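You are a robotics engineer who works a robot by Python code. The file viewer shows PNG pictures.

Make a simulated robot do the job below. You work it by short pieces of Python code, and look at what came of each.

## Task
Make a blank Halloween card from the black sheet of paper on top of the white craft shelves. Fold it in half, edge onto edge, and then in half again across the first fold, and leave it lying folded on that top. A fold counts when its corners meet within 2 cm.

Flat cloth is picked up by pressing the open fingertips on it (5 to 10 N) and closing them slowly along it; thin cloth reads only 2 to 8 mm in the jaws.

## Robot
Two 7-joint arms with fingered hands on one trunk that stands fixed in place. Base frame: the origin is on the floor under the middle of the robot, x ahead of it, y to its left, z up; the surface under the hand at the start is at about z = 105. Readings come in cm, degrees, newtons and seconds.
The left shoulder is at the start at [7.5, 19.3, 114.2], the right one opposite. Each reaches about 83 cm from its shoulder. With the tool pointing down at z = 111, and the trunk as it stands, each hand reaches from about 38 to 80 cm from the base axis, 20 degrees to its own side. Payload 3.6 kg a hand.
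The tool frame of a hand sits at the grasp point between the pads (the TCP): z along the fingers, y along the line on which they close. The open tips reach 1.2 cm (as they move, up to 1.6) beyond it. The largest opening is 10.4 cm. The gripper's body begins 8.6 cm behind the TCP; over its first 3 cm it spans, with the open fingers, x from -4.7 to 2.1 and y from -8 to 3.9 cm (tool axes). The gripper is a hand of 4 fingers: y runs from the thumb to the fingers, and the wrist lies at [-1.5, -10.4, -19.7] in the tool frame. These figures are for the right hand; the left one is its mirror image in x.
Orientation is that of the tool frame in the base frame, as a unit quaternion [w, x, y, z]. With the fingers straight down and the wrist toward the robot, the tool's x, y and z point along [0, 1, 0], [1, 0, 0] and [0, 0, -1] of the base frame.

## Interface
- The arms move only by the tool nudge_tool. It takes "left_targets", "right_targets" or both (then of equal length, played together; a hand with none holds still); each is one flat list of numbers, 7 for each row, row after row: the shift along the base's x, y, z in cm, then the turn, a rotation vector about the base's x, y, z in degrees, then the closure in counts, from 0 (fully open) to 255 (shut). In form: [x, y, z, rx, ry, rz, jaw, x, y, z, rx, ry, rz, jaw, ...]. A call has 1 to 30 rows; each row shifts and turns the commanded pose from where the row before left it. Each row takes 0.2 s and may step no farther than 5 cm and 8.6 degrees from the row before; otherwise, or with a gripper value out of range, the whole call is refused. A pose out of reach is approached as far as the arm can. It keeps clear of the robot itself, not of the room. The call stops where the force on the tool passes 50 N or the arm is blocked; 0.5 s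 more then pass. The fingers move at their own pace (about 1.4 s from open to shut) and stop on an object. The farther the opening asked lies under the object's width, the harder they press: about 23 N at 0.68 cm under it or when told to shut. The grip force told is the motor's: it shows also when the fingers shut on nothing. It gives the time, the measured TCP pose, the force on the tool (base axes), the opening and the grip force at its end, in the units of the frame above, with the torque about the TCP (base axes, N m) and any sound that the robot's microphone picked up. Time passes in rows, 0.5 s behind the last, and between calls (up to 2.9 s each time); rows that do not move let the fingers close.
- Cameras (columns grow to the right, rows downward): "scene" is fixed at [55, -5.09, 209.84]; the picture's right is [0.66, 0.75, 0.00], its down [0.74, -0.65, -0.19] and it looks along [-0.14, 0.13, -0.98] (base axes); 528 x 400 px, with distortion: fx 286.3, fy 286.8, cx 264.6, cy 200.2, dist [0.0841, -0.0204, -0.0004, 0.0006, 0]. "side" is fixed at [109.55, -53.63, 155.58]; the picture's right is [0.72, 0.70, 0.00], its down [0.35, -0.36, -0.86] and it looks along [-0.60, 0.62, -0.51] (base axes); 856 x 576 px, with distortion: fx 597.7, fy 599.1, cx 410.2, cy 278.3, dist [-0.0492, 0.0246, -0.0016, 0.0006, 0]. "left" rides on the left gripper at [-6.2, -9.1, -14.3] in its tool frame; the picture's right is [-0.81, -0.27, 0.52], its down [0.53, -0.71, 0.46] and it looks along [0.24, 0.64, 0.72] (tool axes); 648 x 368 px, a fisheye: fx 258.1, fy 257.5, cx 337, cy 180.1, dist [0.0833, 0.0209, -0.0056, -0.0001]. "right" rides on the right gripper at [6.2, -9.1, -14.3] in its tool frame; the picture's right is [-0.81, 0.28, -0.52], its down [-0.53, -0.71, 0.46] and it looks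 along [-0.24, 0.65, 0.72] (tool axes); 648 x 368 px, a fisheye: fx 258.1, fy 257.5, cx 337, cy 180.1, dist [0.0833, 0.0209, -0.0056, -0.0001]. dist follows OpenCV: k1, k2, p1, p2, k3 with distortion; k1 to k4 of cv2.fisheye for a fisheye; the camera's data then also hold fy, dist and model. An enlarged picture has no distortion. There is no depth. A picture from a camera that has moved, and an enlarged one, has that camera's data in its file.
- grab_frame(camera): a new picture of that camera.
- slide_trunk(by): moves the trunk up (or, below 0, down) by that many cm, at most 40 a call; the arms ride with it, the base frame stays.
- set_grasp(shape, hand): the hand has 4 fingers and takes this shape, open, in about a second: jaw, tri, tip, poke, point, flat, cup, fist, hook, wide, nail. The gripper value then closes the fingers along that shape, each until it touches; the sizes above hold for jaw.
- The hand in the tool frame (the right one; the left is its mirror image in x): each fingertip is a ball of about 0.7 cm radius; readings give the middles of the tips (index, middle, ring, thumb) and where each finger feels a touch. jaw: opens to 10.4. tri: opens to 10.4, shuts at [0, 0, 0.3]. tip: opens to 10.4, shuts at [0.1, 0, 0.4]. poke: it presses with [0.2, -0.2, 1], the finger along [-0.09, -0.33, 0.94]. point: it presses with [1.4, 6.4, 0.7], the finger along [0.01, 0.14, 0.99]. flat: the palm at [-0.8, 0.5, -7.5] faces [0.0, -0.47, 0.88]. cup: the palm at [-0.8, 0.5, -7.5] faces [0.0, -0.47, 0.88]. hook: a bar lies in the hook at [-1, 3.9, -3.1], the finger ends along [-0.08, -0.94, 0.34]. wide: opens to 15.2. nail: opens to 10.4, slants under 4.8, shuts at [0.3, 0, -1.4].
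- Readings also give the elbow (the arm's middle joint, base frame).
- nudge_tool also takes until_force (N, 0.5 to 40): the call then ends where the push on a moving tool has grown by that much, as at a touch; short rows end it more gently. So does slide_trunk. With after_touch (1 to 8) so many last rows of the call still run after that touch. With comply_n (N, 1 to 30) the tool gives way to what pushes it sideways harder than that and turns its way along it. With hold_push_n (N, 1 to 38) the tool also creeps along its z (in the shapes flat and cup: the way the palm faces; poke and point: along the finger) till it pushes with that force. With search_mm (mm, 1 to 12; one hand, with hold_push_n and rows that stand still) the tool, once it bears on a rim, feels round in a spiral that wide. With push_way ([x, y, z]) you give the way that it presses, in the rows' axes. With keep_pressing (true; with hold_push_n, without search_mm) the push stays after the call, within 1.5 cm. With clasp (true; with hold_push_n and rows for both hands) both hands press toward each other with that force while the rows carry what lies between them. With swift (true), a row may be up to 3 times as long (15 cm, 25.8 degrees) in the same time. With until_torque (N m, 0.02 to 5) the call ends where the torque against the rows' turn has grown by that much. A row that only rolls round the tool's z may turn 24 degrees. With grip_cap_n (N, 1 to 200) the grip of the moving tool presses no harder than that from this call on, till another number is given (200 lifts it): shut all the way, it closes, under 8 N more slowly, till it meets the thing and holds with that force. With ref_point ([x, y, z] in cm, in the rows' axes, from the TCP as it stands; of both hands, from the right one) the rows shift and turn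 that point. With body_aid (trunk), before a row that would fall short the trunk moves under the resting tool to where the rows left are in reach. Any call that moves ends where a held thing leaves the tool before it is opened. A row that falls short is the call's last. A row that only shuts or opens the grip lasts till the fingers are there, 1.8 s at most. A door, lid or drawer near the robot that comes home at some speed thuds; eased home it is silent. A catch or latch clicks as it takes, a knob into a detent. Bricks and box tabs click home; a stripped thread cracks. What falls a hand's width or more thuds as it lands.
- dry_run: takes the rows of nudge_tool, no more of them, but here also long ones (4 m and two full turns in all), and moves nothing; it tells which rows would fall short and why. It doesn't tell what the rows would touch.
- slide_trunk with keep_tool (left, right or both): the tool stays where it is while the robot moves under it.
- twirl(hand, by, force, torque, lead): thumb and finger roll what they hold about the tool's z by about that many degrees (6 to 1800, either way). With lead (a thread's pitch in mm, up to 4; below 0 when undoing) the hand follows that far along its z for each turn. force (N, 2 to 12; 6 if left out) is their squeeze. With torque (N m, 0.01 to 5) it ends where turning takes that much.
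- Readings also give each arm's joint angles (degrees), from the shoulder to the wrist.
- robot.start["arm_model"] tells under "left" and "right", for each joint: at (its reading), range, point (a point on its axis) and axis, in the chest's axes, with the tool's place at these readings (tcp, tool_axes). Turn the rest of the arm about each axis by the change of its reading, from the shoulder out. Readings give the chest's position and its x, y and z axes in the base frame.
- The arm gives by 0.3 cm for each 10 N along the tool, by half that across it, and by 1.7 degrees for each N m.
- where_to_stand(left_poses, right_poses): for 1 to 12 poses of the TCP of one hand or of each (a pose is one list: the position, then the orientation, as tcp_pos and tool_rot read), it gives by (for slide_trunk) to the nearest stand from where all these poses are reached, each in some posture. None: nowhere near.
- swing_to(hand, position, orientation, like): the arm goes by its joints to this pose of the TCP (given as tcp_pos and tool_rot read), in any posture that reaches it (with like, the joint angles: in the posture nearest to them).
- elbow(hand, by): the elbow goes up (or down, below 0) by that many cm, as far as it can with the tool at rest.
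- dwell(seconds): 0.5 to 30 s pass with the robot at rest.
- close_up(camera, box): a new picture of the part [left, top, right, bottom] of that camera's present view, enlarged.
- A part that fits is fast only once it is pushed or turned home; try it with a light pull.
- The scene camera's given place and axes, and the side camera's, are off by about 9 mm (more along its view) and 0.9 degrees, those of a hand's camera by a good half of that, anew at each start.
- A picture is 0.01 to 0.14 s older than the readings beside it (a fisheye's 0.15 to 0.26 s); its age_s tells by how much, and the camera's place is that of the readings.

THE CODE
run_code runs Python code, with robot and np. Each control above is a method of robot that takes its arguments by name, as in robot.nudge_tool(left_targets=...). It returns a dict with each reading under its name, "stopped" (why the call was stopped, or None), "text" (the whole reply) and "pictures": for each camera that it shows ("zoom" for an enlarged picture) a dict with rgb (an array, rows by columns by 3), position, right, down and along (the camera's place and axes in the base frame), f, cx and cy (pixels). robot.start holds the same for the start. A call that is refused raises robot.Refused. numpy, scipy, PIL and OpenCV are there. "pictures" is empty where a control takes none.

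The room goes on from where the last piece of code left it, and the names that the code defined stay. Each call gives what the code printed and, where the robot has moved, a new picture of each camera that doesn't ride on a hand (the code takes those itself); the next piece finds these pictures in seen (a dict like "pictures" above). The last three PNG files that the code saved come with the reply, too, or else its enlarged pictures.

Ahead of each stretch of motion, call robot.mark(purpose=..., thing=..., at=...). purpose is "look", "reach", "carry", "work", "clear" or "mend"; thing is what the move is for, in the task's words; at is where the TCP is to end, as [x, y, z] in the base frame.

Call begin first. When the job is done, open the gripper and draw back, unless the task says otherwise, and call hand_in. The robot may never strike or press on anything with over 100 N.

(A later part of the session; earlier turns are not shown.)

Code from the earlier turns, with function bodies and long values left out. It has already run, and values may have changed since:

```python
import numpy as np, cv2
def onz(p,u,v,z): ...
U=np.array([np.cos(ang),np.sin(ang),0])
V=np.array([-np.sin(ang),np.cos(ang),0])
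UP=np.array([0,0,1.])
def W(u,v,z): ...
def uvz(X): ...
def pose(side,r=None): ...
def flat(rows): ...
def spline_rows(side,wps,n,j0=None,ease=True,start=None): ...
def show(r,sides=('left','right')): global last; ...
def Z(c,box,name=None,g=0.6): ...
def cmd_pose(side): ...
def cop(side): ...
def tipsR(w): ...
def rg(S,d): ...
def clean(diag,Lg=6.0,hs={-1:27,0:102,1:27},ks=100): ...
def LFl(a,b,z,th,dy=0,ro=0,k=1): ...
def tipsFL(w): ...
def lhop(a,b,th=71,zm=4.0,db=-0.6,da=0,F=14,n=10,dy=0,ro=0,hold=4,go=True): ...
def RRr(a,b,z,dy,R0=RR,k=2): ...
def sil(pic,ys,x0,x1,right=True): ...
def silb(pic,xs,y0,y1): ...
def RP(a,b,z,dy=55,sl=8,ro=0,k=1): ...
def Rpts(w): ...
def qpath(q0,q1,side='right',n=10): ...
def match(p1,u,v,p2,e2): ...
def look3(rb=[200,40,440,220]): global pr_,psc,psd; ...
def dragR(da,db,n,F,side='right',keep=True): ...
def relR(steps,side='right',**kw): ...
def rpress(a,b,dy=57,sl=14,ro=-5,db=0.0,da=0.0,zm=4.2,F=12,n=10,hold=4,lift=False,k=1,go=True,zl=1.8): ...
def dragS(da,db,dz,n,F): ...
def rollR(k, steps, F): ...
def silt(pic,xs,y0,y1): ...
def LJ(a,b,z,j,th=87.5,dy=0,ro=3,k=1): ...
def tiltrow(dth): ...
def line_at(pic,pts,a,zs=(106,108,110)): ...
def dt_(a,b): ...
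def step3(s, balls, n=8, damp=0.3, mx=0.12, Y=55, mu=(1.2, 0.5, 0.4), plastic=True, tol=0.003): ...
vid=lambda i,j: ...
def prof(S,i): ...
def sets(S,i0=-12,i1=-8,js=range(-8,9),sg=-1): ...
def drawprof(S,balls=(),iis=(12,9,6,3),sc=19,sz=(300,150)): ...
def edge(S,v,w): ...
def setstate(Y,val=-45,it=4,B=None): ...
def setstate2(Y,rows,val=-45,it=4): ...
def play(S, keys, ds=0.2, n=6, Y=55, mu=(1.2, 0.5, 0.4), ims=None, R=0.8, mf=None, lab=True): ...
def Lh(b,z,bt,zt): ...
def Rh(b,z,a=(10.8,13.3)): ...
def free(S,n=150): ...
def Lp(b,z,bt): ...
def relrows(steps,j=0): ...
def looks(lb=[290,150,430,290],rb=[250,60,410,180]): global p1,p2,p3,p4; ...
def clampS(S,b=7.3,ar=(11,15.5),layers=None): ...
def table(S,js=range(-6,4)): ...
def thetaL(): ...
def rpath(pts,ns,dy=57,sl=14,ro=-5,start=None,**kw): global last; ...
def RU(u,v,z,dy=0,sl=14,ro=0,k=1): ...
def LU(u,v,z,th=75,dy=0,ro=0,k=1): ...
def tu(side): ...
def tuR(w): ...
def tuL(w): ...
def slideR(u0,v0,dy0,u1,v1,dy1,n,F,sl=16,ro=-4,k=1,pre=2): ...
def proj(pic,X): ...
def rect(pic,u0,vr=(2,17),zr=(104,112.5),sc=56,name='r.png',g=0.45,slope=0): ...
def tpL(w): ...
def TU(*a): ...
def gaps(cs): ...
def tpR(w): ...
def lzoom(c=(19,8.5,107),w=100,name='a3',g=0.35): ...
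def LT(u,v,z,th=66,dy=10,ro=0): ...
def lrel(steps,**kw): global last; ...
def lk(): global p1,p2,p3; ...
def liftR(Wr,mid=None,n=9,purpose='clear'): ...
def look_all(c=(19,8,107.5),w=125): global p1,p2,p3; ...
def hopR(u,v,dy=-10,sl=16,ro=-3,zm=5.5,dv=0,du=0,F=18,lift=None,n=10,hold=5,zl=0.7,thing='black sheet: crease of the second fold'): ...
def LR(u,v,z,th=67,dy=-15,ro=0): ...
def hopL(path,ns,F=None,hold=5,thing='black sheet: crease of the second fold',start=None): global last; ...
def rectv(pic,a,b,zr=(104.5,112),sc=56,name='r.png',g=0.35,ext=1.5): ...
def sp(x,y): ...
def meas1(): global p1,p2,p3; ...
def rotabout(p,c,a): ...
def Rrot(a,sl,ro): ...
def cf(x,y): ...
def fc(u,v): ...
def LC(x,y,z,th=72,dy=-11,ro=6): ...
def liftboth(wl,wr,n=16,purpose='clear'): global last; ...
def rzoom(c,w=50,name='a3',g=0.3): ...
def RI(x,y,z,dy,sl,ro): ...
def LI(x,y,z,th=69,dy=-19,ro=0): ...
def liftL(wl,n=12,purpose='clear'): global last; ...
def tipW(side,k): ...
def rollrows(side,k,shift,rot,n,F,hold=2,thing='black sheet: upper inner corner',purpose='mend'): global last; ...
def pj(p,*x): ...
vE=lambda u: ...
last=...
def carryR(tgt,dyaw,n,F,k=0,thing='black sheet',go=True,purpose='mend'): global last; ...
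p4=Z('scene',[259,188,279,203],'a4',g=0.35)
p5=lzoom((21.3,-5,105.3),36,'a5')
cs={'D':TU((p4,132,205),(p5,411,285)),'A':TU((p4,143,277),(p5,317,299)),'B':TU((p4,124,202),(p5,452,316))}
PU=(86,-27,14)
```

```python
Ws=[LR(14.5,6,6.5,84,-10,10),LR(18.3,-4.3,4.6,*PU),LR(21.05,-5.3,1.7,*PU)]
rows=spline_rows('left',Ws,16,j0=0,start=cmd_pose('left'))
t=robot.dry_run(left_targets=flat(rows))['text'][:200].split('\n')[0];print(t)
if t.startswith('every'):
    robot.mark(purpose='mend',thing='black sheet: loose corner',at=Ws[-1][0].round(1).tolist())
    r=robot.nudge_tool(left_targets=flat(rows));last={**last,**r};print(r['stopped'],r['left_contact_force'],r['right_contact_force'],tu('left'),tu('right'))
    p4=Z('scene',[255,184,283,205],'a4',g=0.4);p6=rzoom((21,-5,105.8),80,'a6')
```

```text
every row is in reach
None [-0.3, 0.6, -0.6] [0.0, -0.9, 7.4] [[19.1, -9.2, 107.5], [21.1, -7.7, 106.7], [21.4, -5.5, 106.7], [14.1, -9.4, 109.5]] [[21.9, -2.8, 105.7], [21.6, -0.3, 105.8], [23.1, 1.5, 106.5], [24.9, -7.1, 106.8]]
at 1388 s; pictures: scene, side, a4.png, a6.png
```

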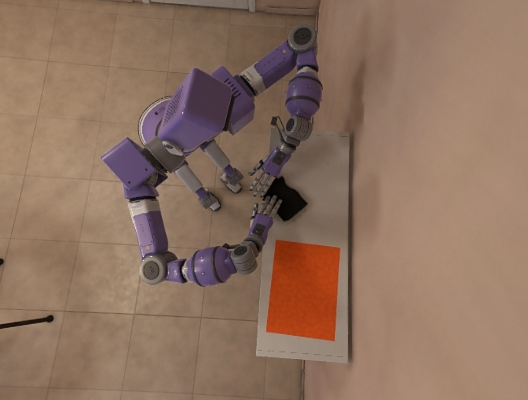

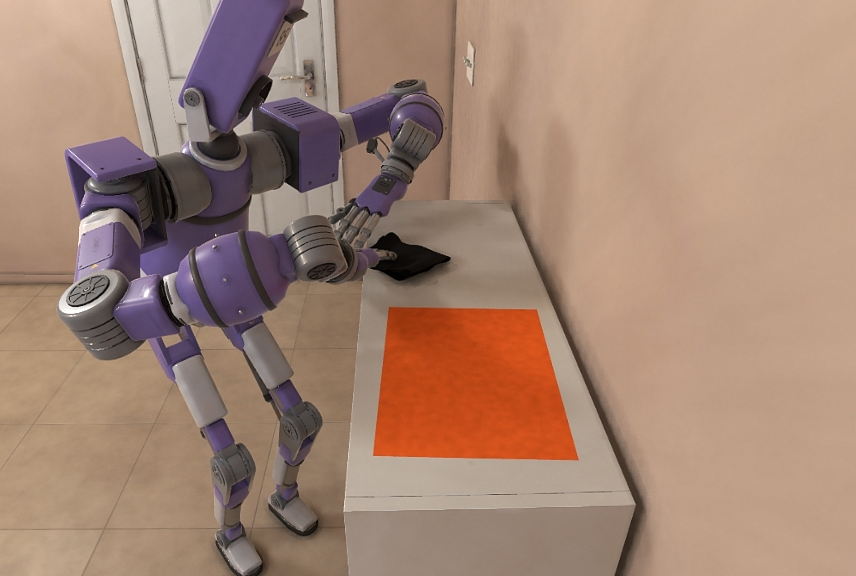

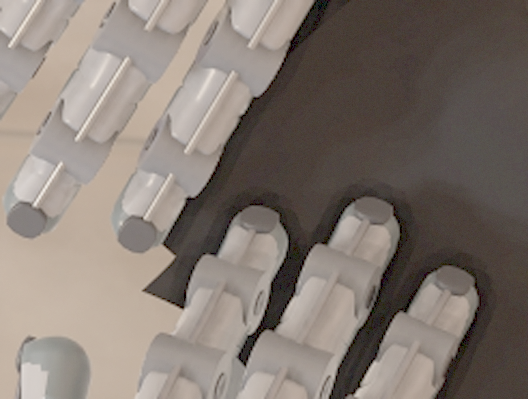

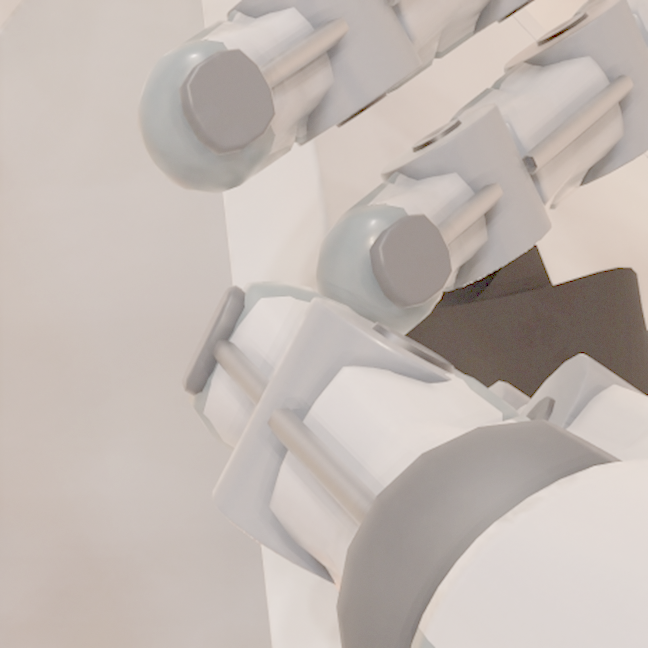

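```python
print(uvz(onz(p4,140,222,106.7)))
t0=np.array(uvz(tipW('left',2)));print(t0)
tg=np.array([21.2,-5.2,104.95]);d=tg-t0
dW=U*d[0]+V*d[1]+UP*d[2]
rows=[list((U*d[0]+V*d[1])/2+UP*d[2]/5)+[0,0,0,0]]*2+[list(UP*d[2]/5)+[0,0,0,0]]*3+[[0]*7]*3
robot.mark(purpose='mend',thing='black sheet: loose corner',at=(pose('left')[0]+dW).round(1).tolist())
r=robot.nudge_tool(left_targets=flat(rows),until_force=6);last={**last,**r};show(r,('left',));print(tu('right'))
p4=Z('scene',[255,184,283,205],'a4',g=0.4);p6=rzoom((21,-5,105.3),80,'a6');print(uvz(tipW('left',2)))
```

```text
[ 21.57  -5.57 106.7 ]
[ 21.44  -5.46 106.73]
t 1390.0 stopped None
left tcp uvz [ 11.    -4.49 101.72] F [-0.1, -0.9, 4.4] T [-0.25, -0.27, 0.02] gap 0.0 grip 0.2 q [22.0, 95.5, 13.2, 139.5, 128.3, -48.8, -26.1] elbow [-28.15   7.63 118.07]
   tips [[18.84, -8.98, 106.16], [20.85, -7.46, 105.36], [20.93, -5.11, 105.38], [13.86, -9.16, 108.11]]
  | left_mean force: [0.19, 0.14, 3.08]
  | right_mean force: [0.48, -0.22, 7.37]
  | right_still pressing with: 7
  | left joints allow a turn about the tool's z of: [190.0, -10.0]
  | chest position: [5.68, -0.19, 116.03]
[[21.8, -2.9, 105.9], [21.5, -0.3, 105.8], [23.1, 1.4, 106.5], [24.9, -7.1, 106.8]]
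[ 20.93  -5.11 105.38]
at 1390 s; pictures: scene, side, a4.png, a6.png
```

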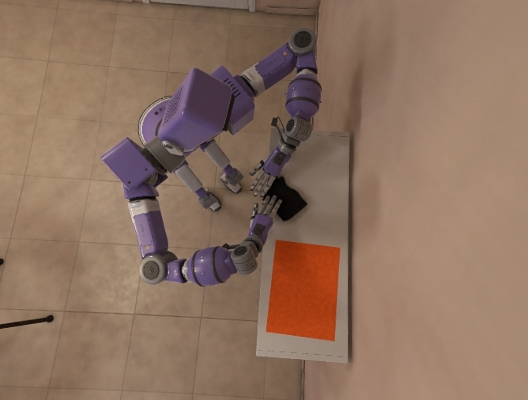

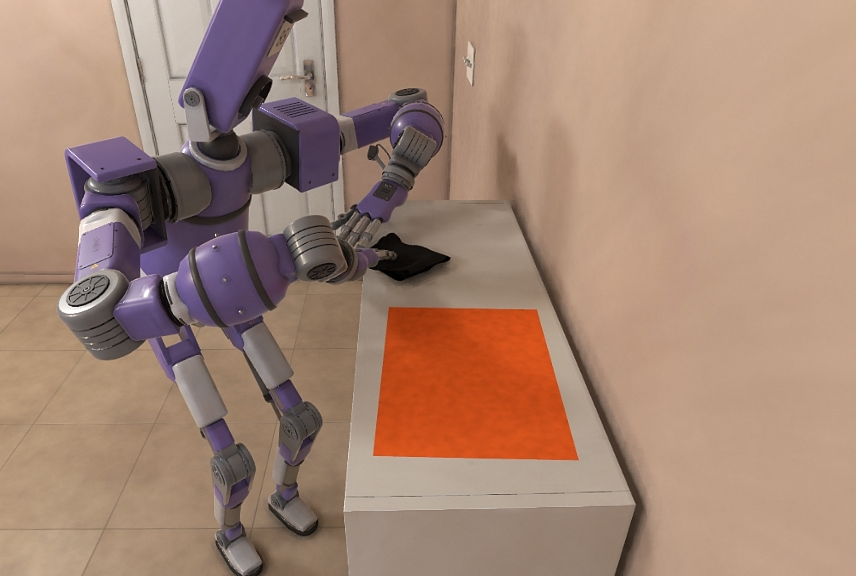

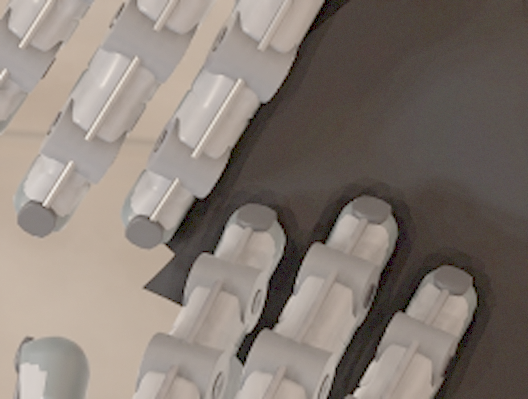

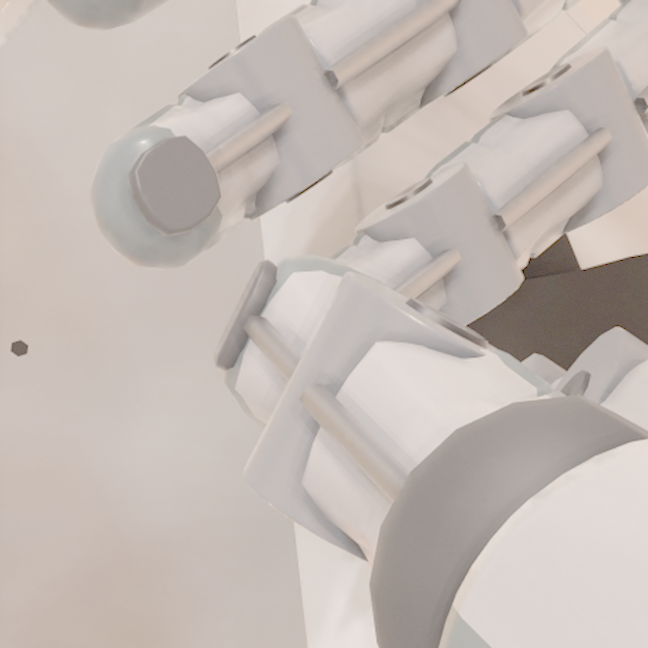

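```python
r=robot.nudge_tool(right_targets=[0]*7*4,hold_push_n=13,push_way=[0,0,-1],keep_pressing=True);last={**last,**r};print(tu('right'),tu('left'),r['left_contact_force'],r['right_contact_force'])
dW=U*0.15-V*0.1-UP*0.55
rows=[list(dW/3)+[0,0,0,0]]*3+[[0]*7]*3
robot.mark(purpose='mend',thing='black sheet: loose corner',at=(pose('left')[0]+dW).round(1).tolist())
r=robot.nudge_tool(left_targets=flat(rows),until_force=6);last={**last,**r};show(r,('left',));print(tu('right'))
p4=Z('scene',[255,184,283,205],'a4',g=0.4);p6=rzoom((21,-5,105.3),80,'a6');print(uvz(tipW('left',2)),uvz(cop('left')))
```

```text
[[21.7, -2.8, 105.8], [21.3, -0.3, 105.7], [23.0, 1.4, 106.3], [24.8, -7.2, 106.5]] [[18.8, -9.0, 106.3], [20.8, -7.5, 105.6], [21.1, -5.1, 105.4], [13.8, -9.2, 108.2]] [-0.3, -0.1, 5.8] [-1.1, -1.1, 10.9]
t 1393.6 stopped stopped in row 6 (left hand): the force on the tool changed by as much as was asked; the commanded pose now lies on the row's line, as far along as the tool got
left tcp uvz [ 11.56  -4.57 101.65] F [-3.0, 1.4, 6.2] T [-0.44, -0.46, -0.13] gap 0.0 grip 0.1 q [21.3, 93.9, 13.1, 139.4, 128.0, -47.6, -28.3] elbow [-28.16   7.66 117.17]
   tips [[19.17, -9.08, 106.48], [21.21, -7.57, 105.76], [21.19, -5.29, 105.32], [14.1, -9.21, 108.19]]
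  | left_mean force: [-2.02, 3.11, 9.01]
  | right_mean force: [0.26, -1.7, 14.04]
  | right_still pressing with: 13
  | left joints allow a turn about the tool's z of: [190.0, -10.0]
  | chest position: [5.47, -0.02, 116.12]
  | stopped in row 6 (left hand): the force on the tool changed by as much as was asked; the commanded pose now lies on the row's line, as far along as the tool got
[[21.6, -2.8, 105.8], [21.4, -0.3, 105.7], [23.0, 1.4, 106.4], [24.8, -7.2, 106.6]]
[ 21.19  -5.29 105.32] [ 20.1   -5.3  105.05]
at 1394 s; pictures: scene, side, a4.png, a6.png
```

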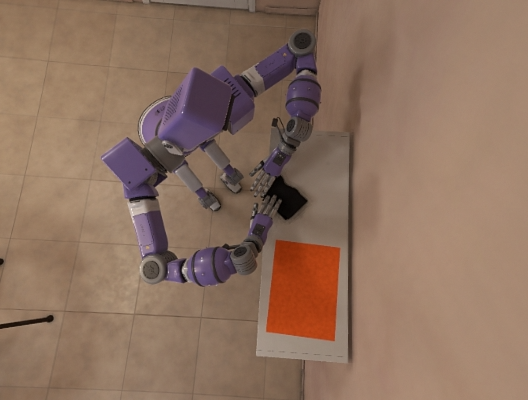

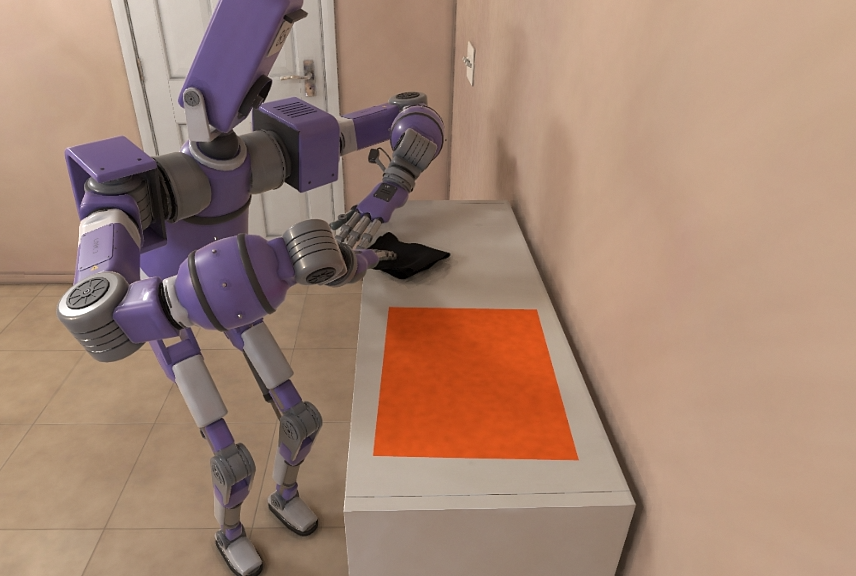

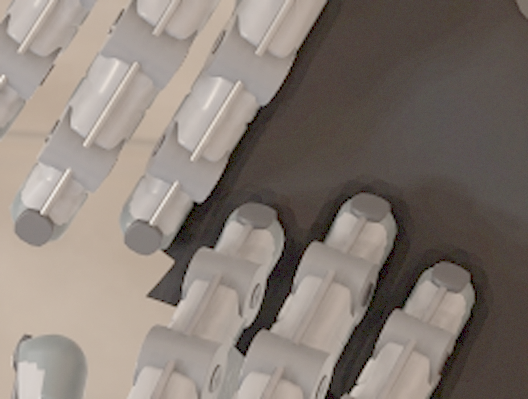

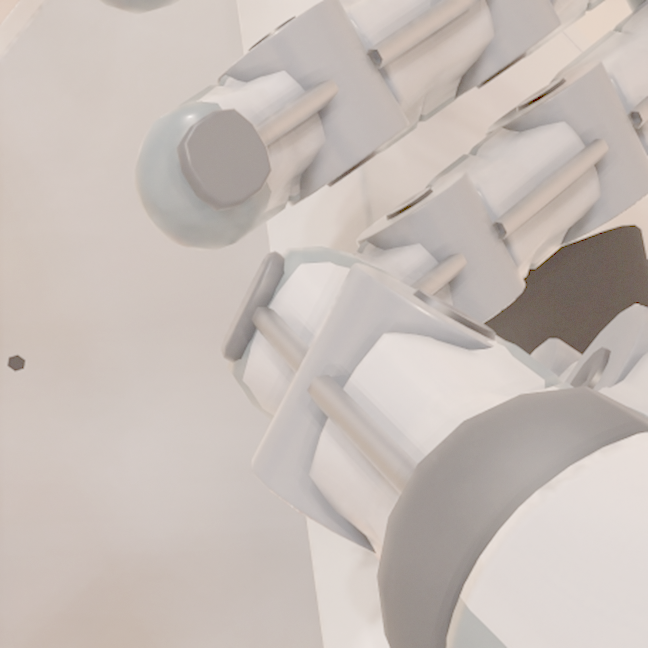

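```python
pl,Rl=pose('left');stl=cmd_pose('left')
VW=LU(15,6,7,82,-6,10)
Ws=[(pl+UP*2.0-U*0.3,stl[1],0),LR(18.5,-3.5,5.2,*PU),VW]
rl=spline_rows('left',Ws,11,j0=0,start=stl)
t=robot.dry_run(left_targets=flat(rl))['text'][:200].split('\n')[0];print(t)
if t.startswith('every'):
    robot.mark(purpose='mend',thing='black sheet: loose corner',at=VW[0].round(1).tolist())
    r=robot.nudge_tool(left_targets=flat(rl));last={**last,**r};print(r['stopped'],tu('left'),tu('right'))
    p4=Z('scene',[259,188,279,203],'a4',g=0.35);p5=lzoom((21.3,-5,105.3),44,'a5')
```

```text
every row is in reach
None [[13.8, 4.0, 112.7], [15.1, 6.1, 111.9], [14.4, 8.5, 111.8], [9.4, 1.9, 114.8]] [[21.7, -2.9, 105.7], [21.6, -0.4, 105.6], [23.1, 1.3, 106.3], [25.0, -7.3, 106.5]]
at 1397 s; pictures: scene, side, a4.png, a5.png
```

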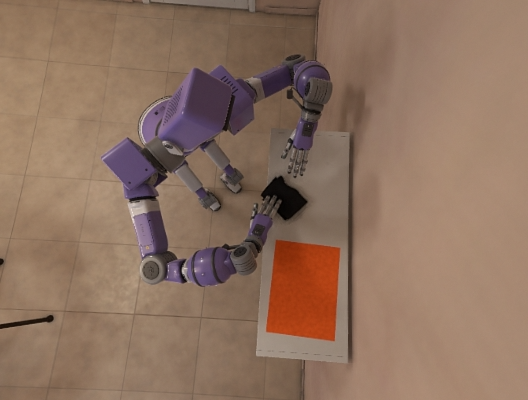

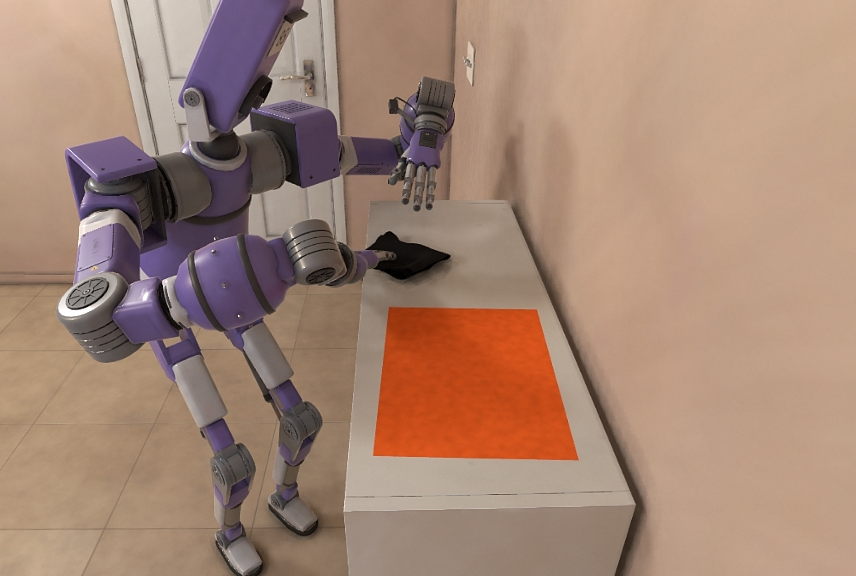

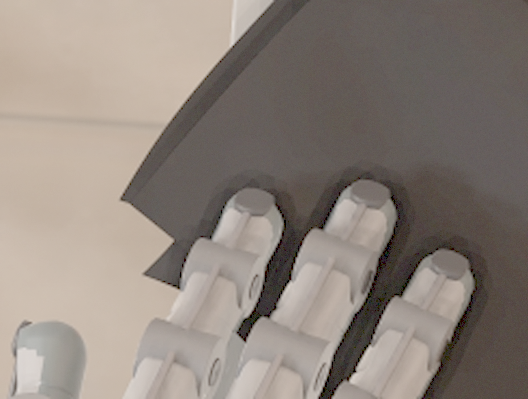

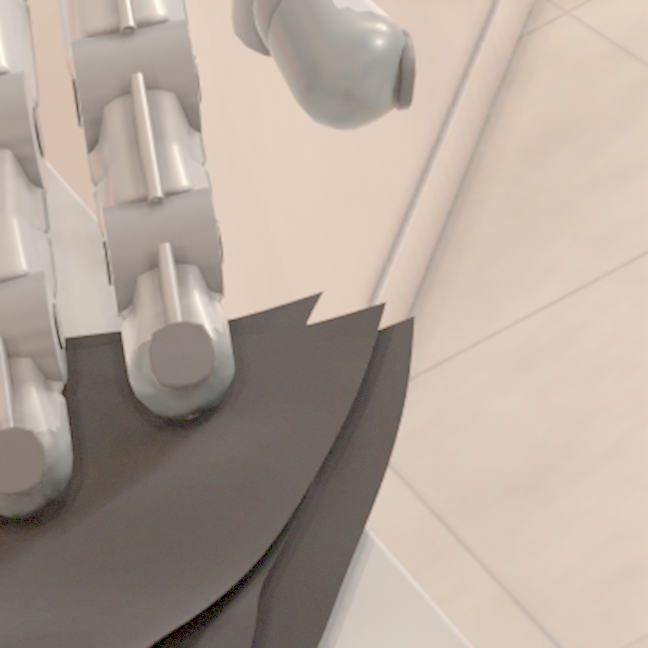

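```python
cs={'D':TU((p4,128,201),(p5,385,302)),'A':TU((p4,142,274),(p5,323,292)),'B':TU((p4,120,199),(p5,413,316))};print(cs,gaps(cs))
print('edge',uvz(onz(p4,229,50,105)),uvz(onz(p5,366,529,105)))
```

```text
{'D': (array([ 21.18,  -5.9 , 105.27]), array([0.03, 0.03])), 'A': (array([ 22.76,  -5.58, 104.91]), array([0.07, 0.07])), 'B': (array([ 21.07,  -6.13, 104.94]), array([0.07, 0.07]))} {'DA': 1.65, 'DB': 0.42, 'AB': 1.78}
edge [ 17.6  -3.7 105. ] [ 17.4   -3.69 105.  ]
at 1397 s; pictures: none, as the robot has not moved
```

```python
from scipy.spatial.transform import Rotation as Ro
def carry2(side,k,tgt,dyaw,droll,n,F,fdir,thing='black sheet',purpose='mend',hold=2):
    # fdir: finger direction in uv degrees at the start; roll about that horizontal direction
    global last
    p,R=pose(side);tip=W(*tu(side)[k]);ref=tip-p
    s=np.linspace(0,1,n+1);s=0.5*s+0.5*(3*s**2-2*s**3);ds=np.diff(s)
    d=W(tgt[0],tgt[1],0)-tip;d[2]=0;rows=[];Rt=Ro.identity()
    for i,a in enumerate(ds):
        ang=np.radians(fdir+dyaw*s[i]);ax=U*np.cos(ang)+V*np.sin(ang)
        q=Ro.from_euler('z',dyaw*a,degrees=True)*Ro.from_rotvec(ax*np.radians(droll*a));Rt=q*Rt
        rows.append(list(d*a)+list(np.degrees(q.as_rotvec()))+[0])
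    end=tip+d-Rt.apply(ref);Re=Rt.as_matrix()@R
    print('end tips',(tuR if side=='right' else tuL)((end,Re)))
    t=robot.dry_run(**{side+'_targets':flat(rows)},ref_point=ref.tolist())['text'][:300].split('\n')[0];print(t)
    if not t.startswith('every') or F is None: return
    robot.mark(purpose=purpose,thing=thing,at=end.round(1).tolist())
    r=robot.nudge_tool(**{side+'_targets':flat(rows+[[0]*7]*hold)},ref_point=ref.tolist(),hold_push_n=F,push_way=[0,0,-1],keep_pressing=True);show(r,(side,));print('cop',uvz(cop(side)));return r
p1=Z('side',[345,215,465,300],'a1',g=0.45);p2=Z('scene',[255,165,322,225],'a2',g=0.45)
carry2('right',1,(22.8,-1.4),-42,13,14,None,158)
```

```text
end tips [[21.3, -3.4, 106.1], [22.8, -1.4, 105.6], [25.1, -1.1, 105.8], [21.0, -8.5, 107.7]]
every row is in reach
at 1397 s; pictures: scene, side, a1.png, a2.png
```

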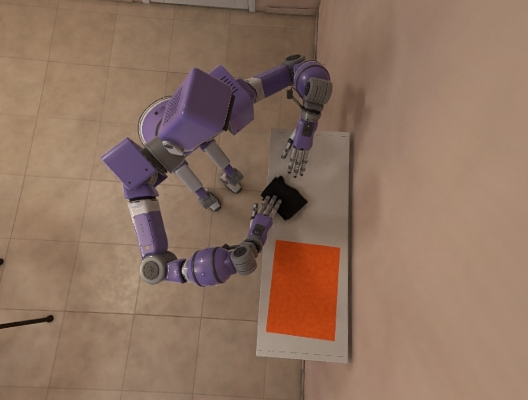

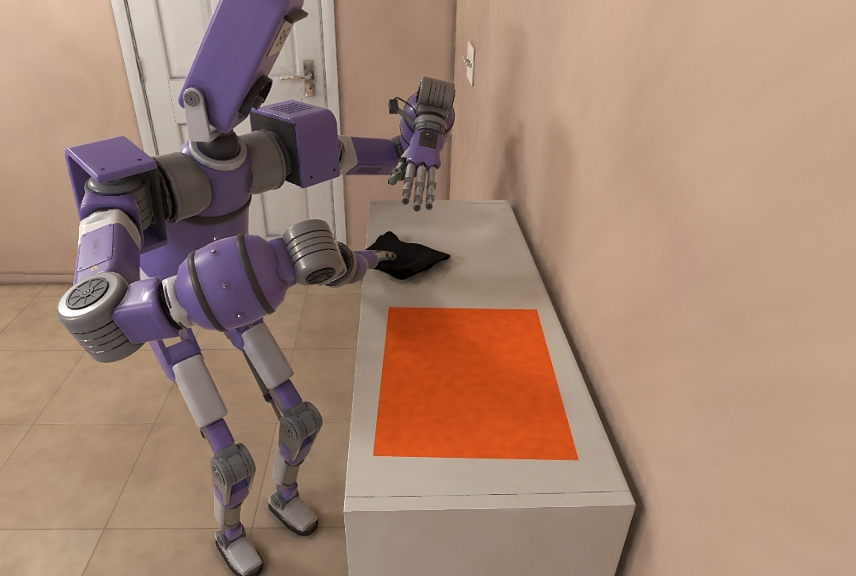

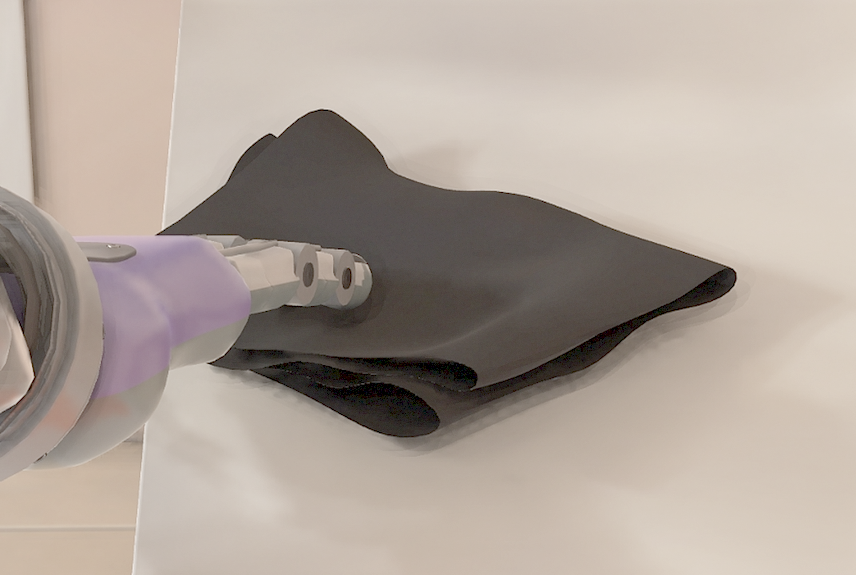

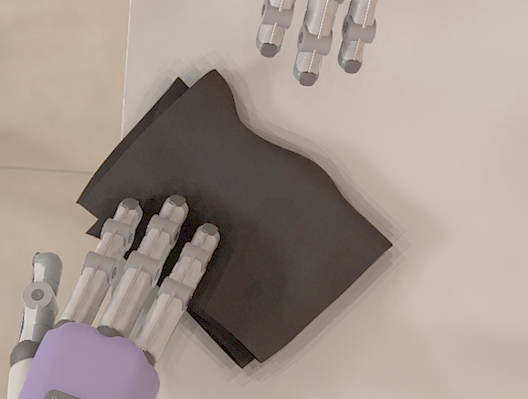

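```python
M1=TU((p1,476,380),(p2,261,363));Dc=cs['D'][0][:2];e=M1[0][:2]-Dc;yaw=np.degrees(np.arctan2(e[1],e[0]));print(M1,yaw)
CO=Dc.copy();CY=yaw;mid=fc(*tu('right')[1][:2]);print([fc(*t[:2]) for t in tu('right')])
CO=np.array([19.0,vE(19.0)-1.35]);CY=-1.0;tg=cf(*mid);print(tg,CY-yaw)
r=carry2('right',1,tg,CY-yaw,12,15,9,158,thing='black sheet: front edge to the shelf edge')
p1=Z('side',[345,215,465,300],'a1',g=0.45);p2=Z('scene',[255,172,314,232],'a2',g=0.45);p3=lzoom((19.5,-4.5,105.3),50,'a3')
```

```text
(array([ 30.03,   4.06, 107.33]), array([0.06, 0.06])) 48.377174159848146
[array([2.59, 1.6 ]), array([4.39, 3.34]), array([6.66, 3.35]), array([ 1.49, -3.79])]
[23.45 -1.83] -49.377174159848146
end tips [[21.6, -3.7, 106.1], [23.4, -1.8, 105.6], [25.8, -1.9, 105.8], [20.7, -8.7, 107.6]]
every row is in reach
t 1400.8 stopped None
right tcp uvz [ 25.63 -11.39 101.48] F [-0.2, 0.8, 9.6] T [0.67, -0.48, 0.13] gap 0.0 grip 0.1 q [112.6, 52.5, -74.8, 136.6, 82.5, -51.5, 19.5] elbow [ 47.88 -48.13 113.43]
   tips [[21.32, -3.63, 105.88], [23.29, -1.67, 105.81], [25.56, -1.76, 105.7], [20.55, -8.62, 107.49]]
  | left_mean force: [0.09, -0.13, 0.3]
  | right_mean force: [-0.57, 1.27, 8.59]
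  | right_still pressing with: 9
  | right joints allow a turn about the tool's z of: [20.0, -200.0]
  | chest position: [5.61, -0.04, 115.93]
cop [ 24.31  -2.7  105.05]
at 1401 s; pictures: scene, side, a1.png, a2.png, a3.png
```

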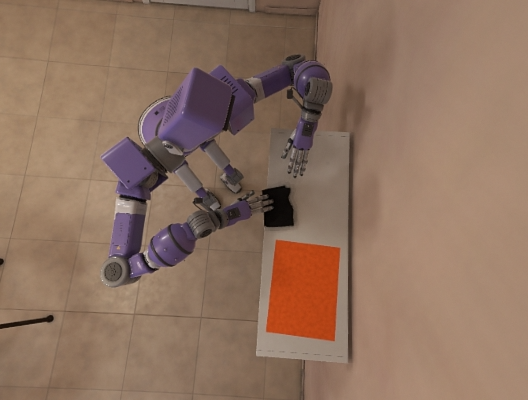

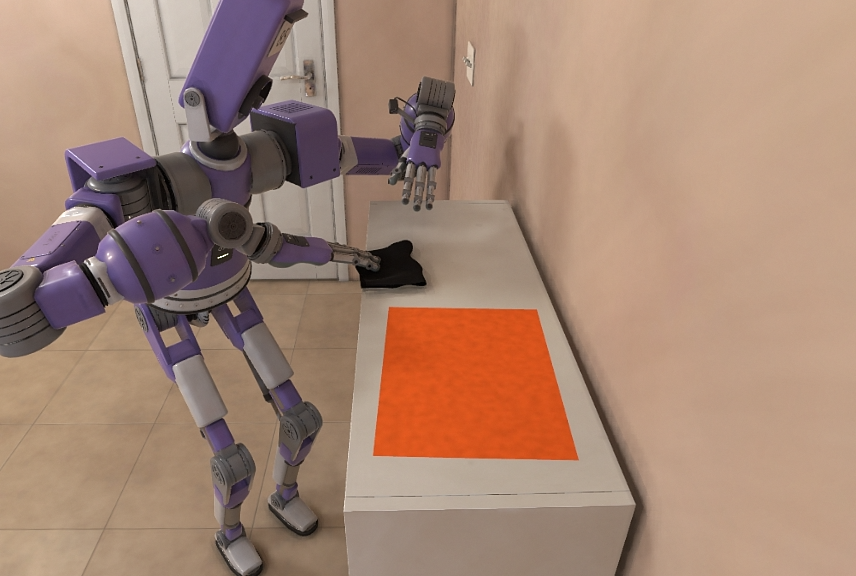

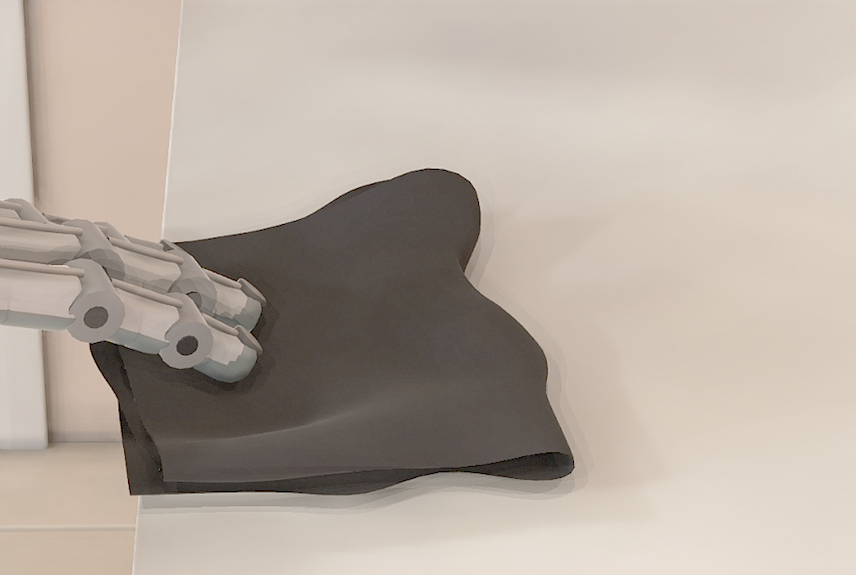

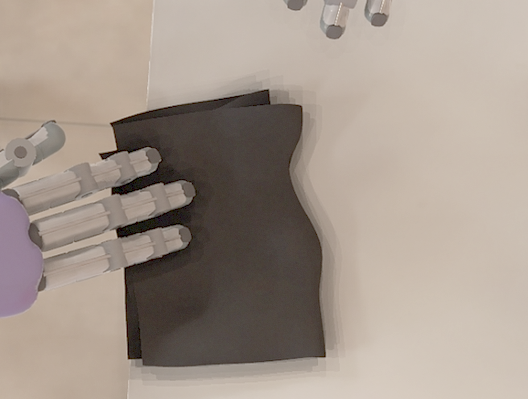

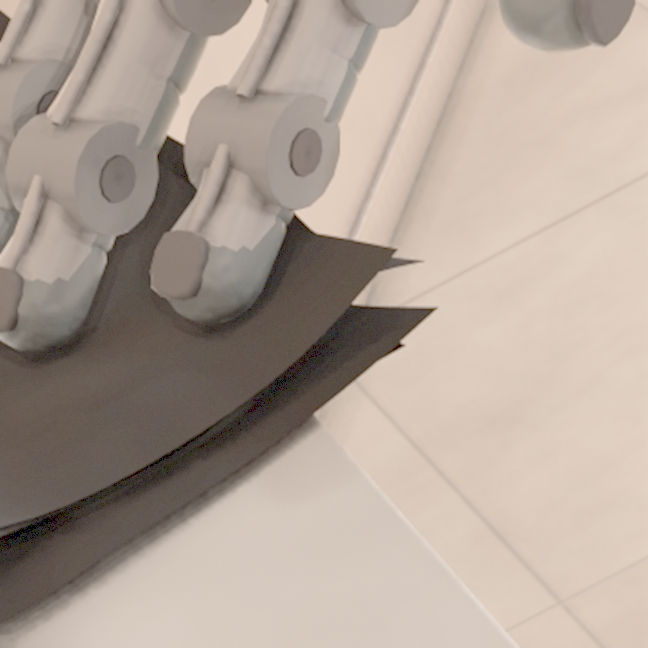

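```python
p4=Z('scene',[261,184,281,199],'a4',g=0.3);p6=rzoom((19.5,-4.5,105.3),50,'a6')
M1=TU((p1,162,481),(p2,142,364));print(M1)
```

```text
(array([ 32.68,  -3.59, 106.35]), array([0.03, 0.03]))
at 1401 s; pictures: a4.png, a6.png
```

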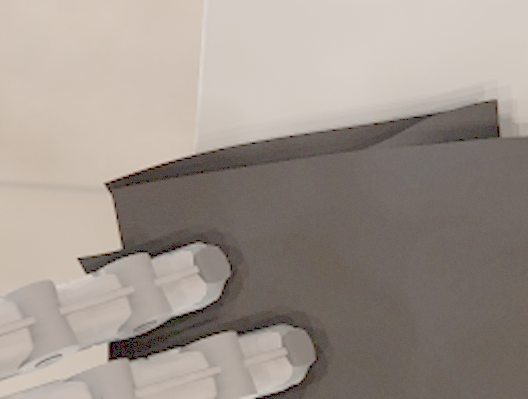

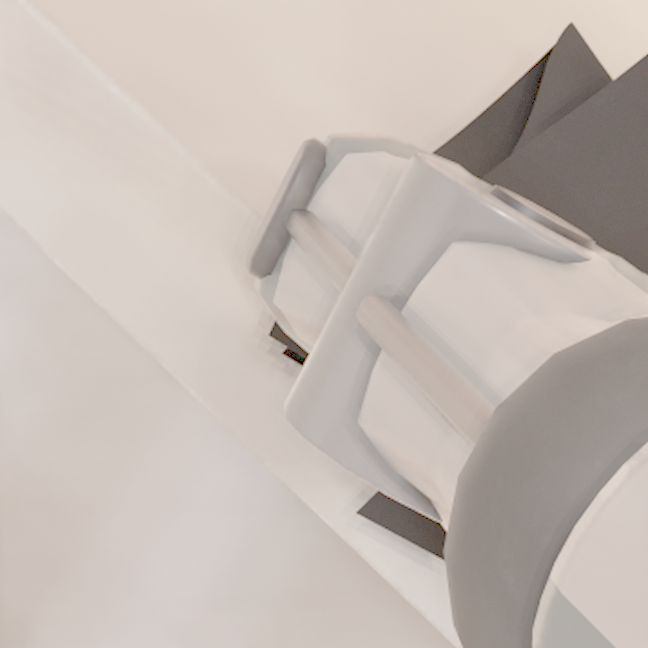

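```python
cs={'D':TU((p4,111,189),(p3,397,250)),'A':TU((p4,78,258),(p3,426,261),(p6,357,512)),'B':TU((p4,105,183),(p3,438,308),(p6,269,333)),'C':TU((p3,405,345),(p6,283,352))};print(cs,gaps(cs))
print('edge',uvz(onz(p4,195,150,105)),uvz(onz(p3,313,415,105)))
Dc=cs['D'][0][:2];e=M1[0][:2]-Dc;yaw=np.degrees(np.arctan2(e[1],e[0]));print(yaw,'overhang',vE(Dc[0])-Dc[1])
for q in [(122,248)]: print(uvz(onz(p4,*q,105.4)))
```

```text
{'D': (array([ 19.51,  -5.63, 105.88]), array([0.09, 0.09])), 'A': (array([ 20.89,  -6.31, 104.87]), array([0.06, 0.27, 0.23])), 'B': (array([ 19.23,  -5.73, 105.26]), array([0.05, 0.26, 0.23])), 'C': (array([ 19.26,  -5.23, 105.  ]), array([0.24, 0.24]))} {'DA': 1.84, 'DB': 0.69, 'DC': 1.0, 'AB': 1.8, 'AC': 1.96, 'BC': 0.56}
edge [ 18.39  -3.69 105.  ] [ 18.56  -3.8  105.  ]
8.804997545157672 overhang 1.87058
[ 20.77  -5.27 105.4 ]
at 1401 s; pictures: none, as the robot has not moved
```

```python
r=carry2('right',1,(23.29,-1.72),-9.5,3,5,9,109,thing='black sheet: front edge to the shelf edge')
PU=(84,-27,20)
Ws=[LR(16.8,0.5,5.0,84,-20,16),LR(19.0,-2.35,2.4,*PU)]
print(tuL(Ws[-1]))
rows=spline_rows('left',Ws,10,j0=0,start=cmd_pose('left'))
t=robot.dry_run(left_targets=flat(rows))['text'][:200].split('\n')[0];print(t)
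p4=Z('scene',[261,184,281,199],'a4',g=0.3);p3=lzoom((19.5,-4.5,105.3),50,'a3');p2=Z('scene',[255,172,314,232],'a2',g=0.45)
```

```text
end tips [[21.1, -3.2, 106.1], [23.1, -1.7, 105.5], [25.5, -2.1, 105.6], [19.6, -8.0, 107.8]]
every row is in reach
t 1402.8 stopped None
right tcp uvz [ 23.81 -11.59 101.53] F [1.6, 2.6, 10.0] T [0.66, -0.64, 0.07] gap 0.0 grip 0.2 q [112.4, 50.7, -74.3, 142.7, 70.3, -55.7, 41.0] elbow [ 47.98 -47.32 112.97]
   tips [[21.13, -3.12, 106.14], [23.17, -1.55, 105.56], [25.47, -2.06, 105.65], [19.56, -8.0, 107.75]]
  | left_mean force: [0.01, 0.13, -0.07]
  | right_mean force: [0.61, 1.67, 10.19]
  | right_still pressing with: 9
  | right joints allow a turn about the tool's z of: [0.0, -220.0]
  | chest position: [5.61, -0.05, 115.93]
cop [ 23.83  -1.34 105.05]
[[16.9, -5.9, 108.8], [18.9, -4.6, 107.8], [19.0, -2.3, 107.4], [11.9, -5.9, 110.7]]
every row is in reach
at 1403 s; pictures: scene, side, a4.png, a3.png, a2.png
```

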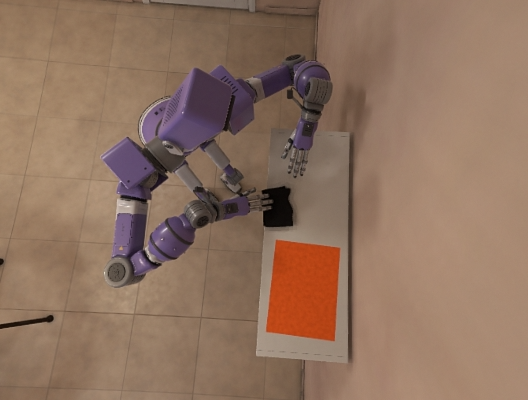

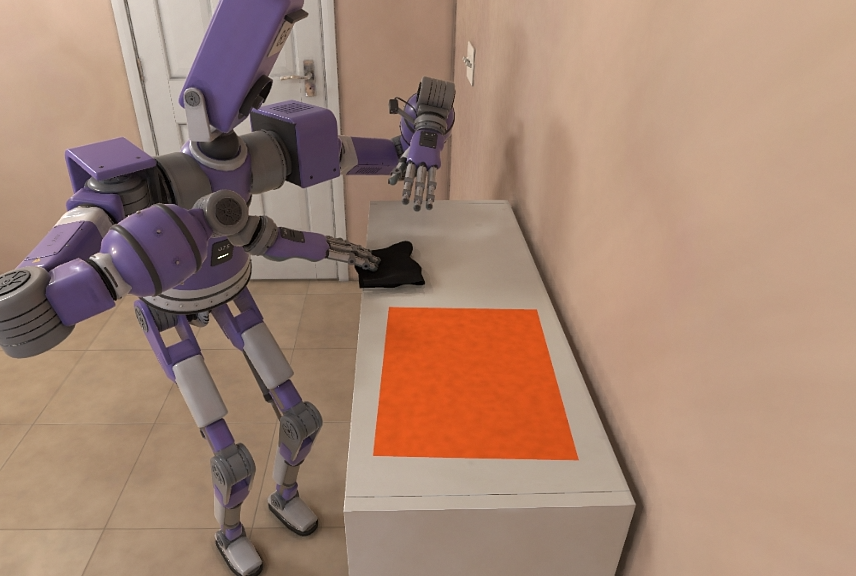

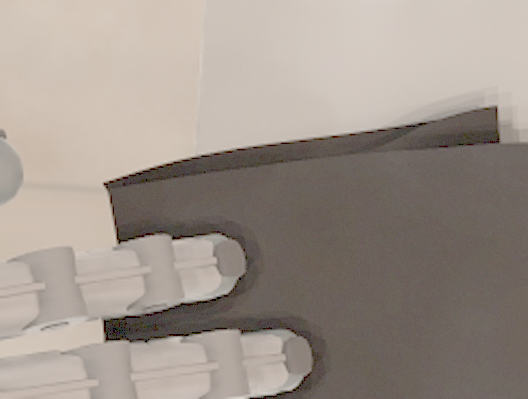

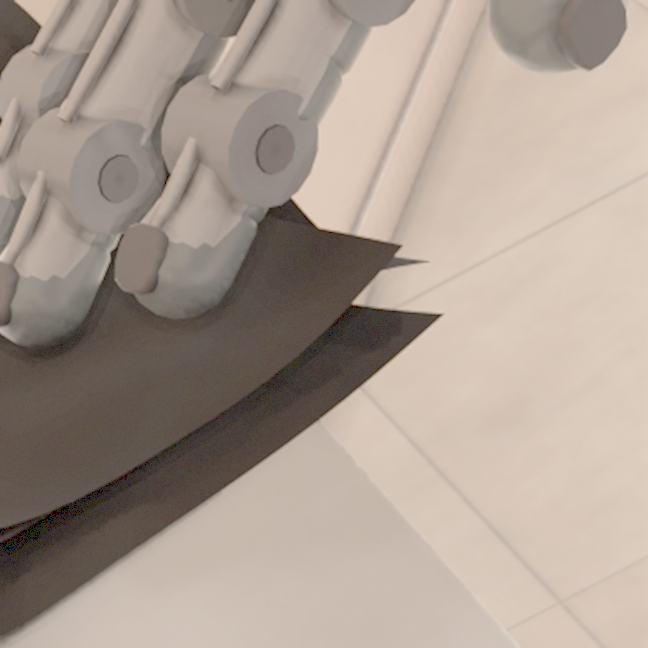

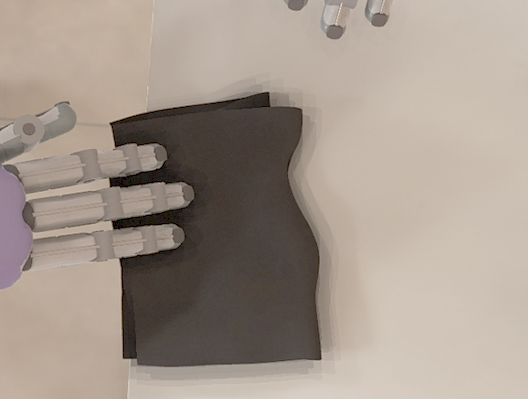

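```python
t=tu('right')[1]
r=carry2('right',1,(t[0],t[1]+0.6),0,0,3,9,100,thing='black sheet: front edge to the shelf edge')
p3=lzoom((19.5,-4.5,105.3),50,'a3');p4=Z('scene',[261,184,281,199],'a4',g=0.3)
```

```text
end tips [[21.2, -2.5, 106.2], [23.2, -1.0, 105.5], [25.5, -1.4, 105.7], [19.6, -7.3, 107.8]]
every row is in reach
t 1404.3 stopped None
right tcp uvz [ 23.76 -11.02 101.71] F [-2.3, -1.1, 10.6] T [0.76, -0.81, -0.02] gap 0.0 grip 0.0 q [112.5, 49.7, -74.3, 141.8, 70.1, -55.9, 41.2] elbow [ 47.85 -46.92 113.25]
   tips [[21.12, -2.55, 106.34], [23.16, -1.19, 105.63], [25.58, -1.54, 105.69], [19.53, -7.42, 107.94]]
  | left_mean force: [0.03, 0.39, -0.05]
  | right_mean force: [-1.29, -1.84, 9.45]
  | right_still pressing with: 9
  | right joints allow a turn about the tool's z of: [10.0, -220.0]
  | chest position: [5.58, -0.09, 115.93]
cop [ 24.22  -1.31 105.05]
at 1404 s; pictures: scene, side, a3.png, a4.png
```

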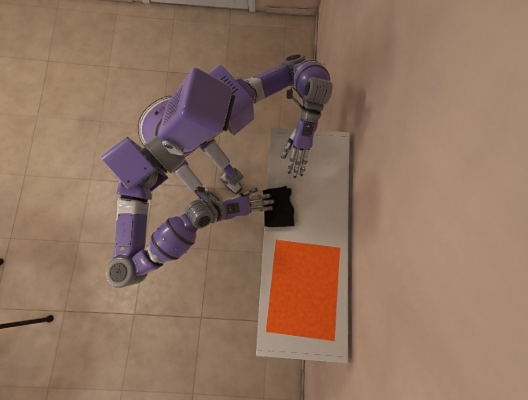

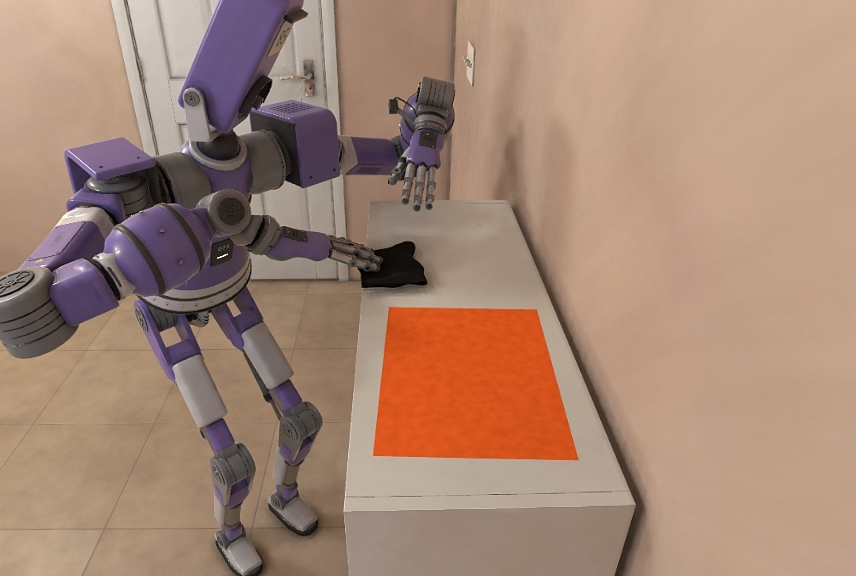

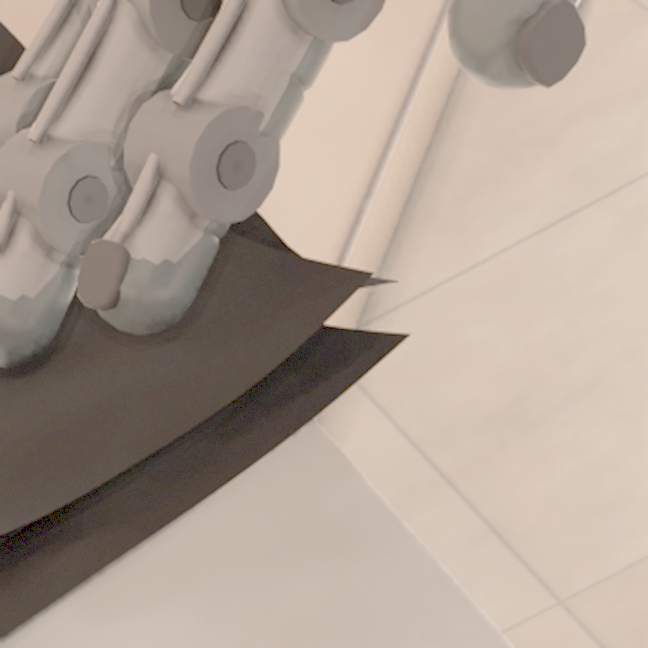

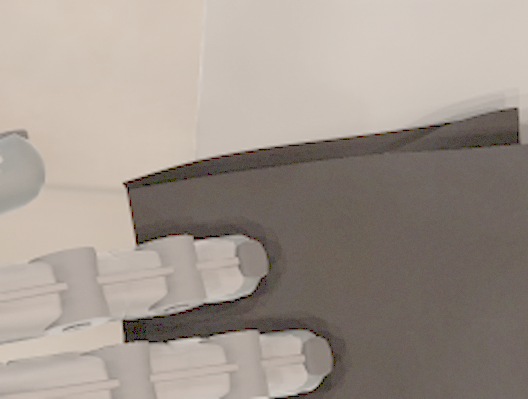

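```python
cs={'D':TU((p4,127,188),(p3,374,273)),'B':TU((p4,121,182),(p3,410,335))};print(cs,'overhang',vE(cs['D'][0][0])-cs['D'][0][1])
print([uvz(onz(p4,x,y,105.4)).round(2) for x,y in [(200,176),(260,168),(330,159)]])
t=tu('right')[2]
carry2('right',2,(t[0],t[1]),0,22,5,None,99)
```

```text
{'D': (array([ 19.46,  -5.27, 105.79]), array([0.09, 0.09])), 'B': (array([ 19.14,  -5.4 , 104.93]), array([0.06, 0.06]))} overhang 1.5126799999999996
[array([ 19.08,  -3.56, 105.4 ]), array([ 18.86,  -2.22, 105.4 ]), array([ 18.61,  -0.65, 105.4 ])]
end tips [[21.7, -2.4, 108.0], [23.4, -1.0, 106.6], [25.6, -1.4, 105.9], [20.9, -7.1, 110.4]]
every row is in reach
at 1404 s; pictures: scene, side
```

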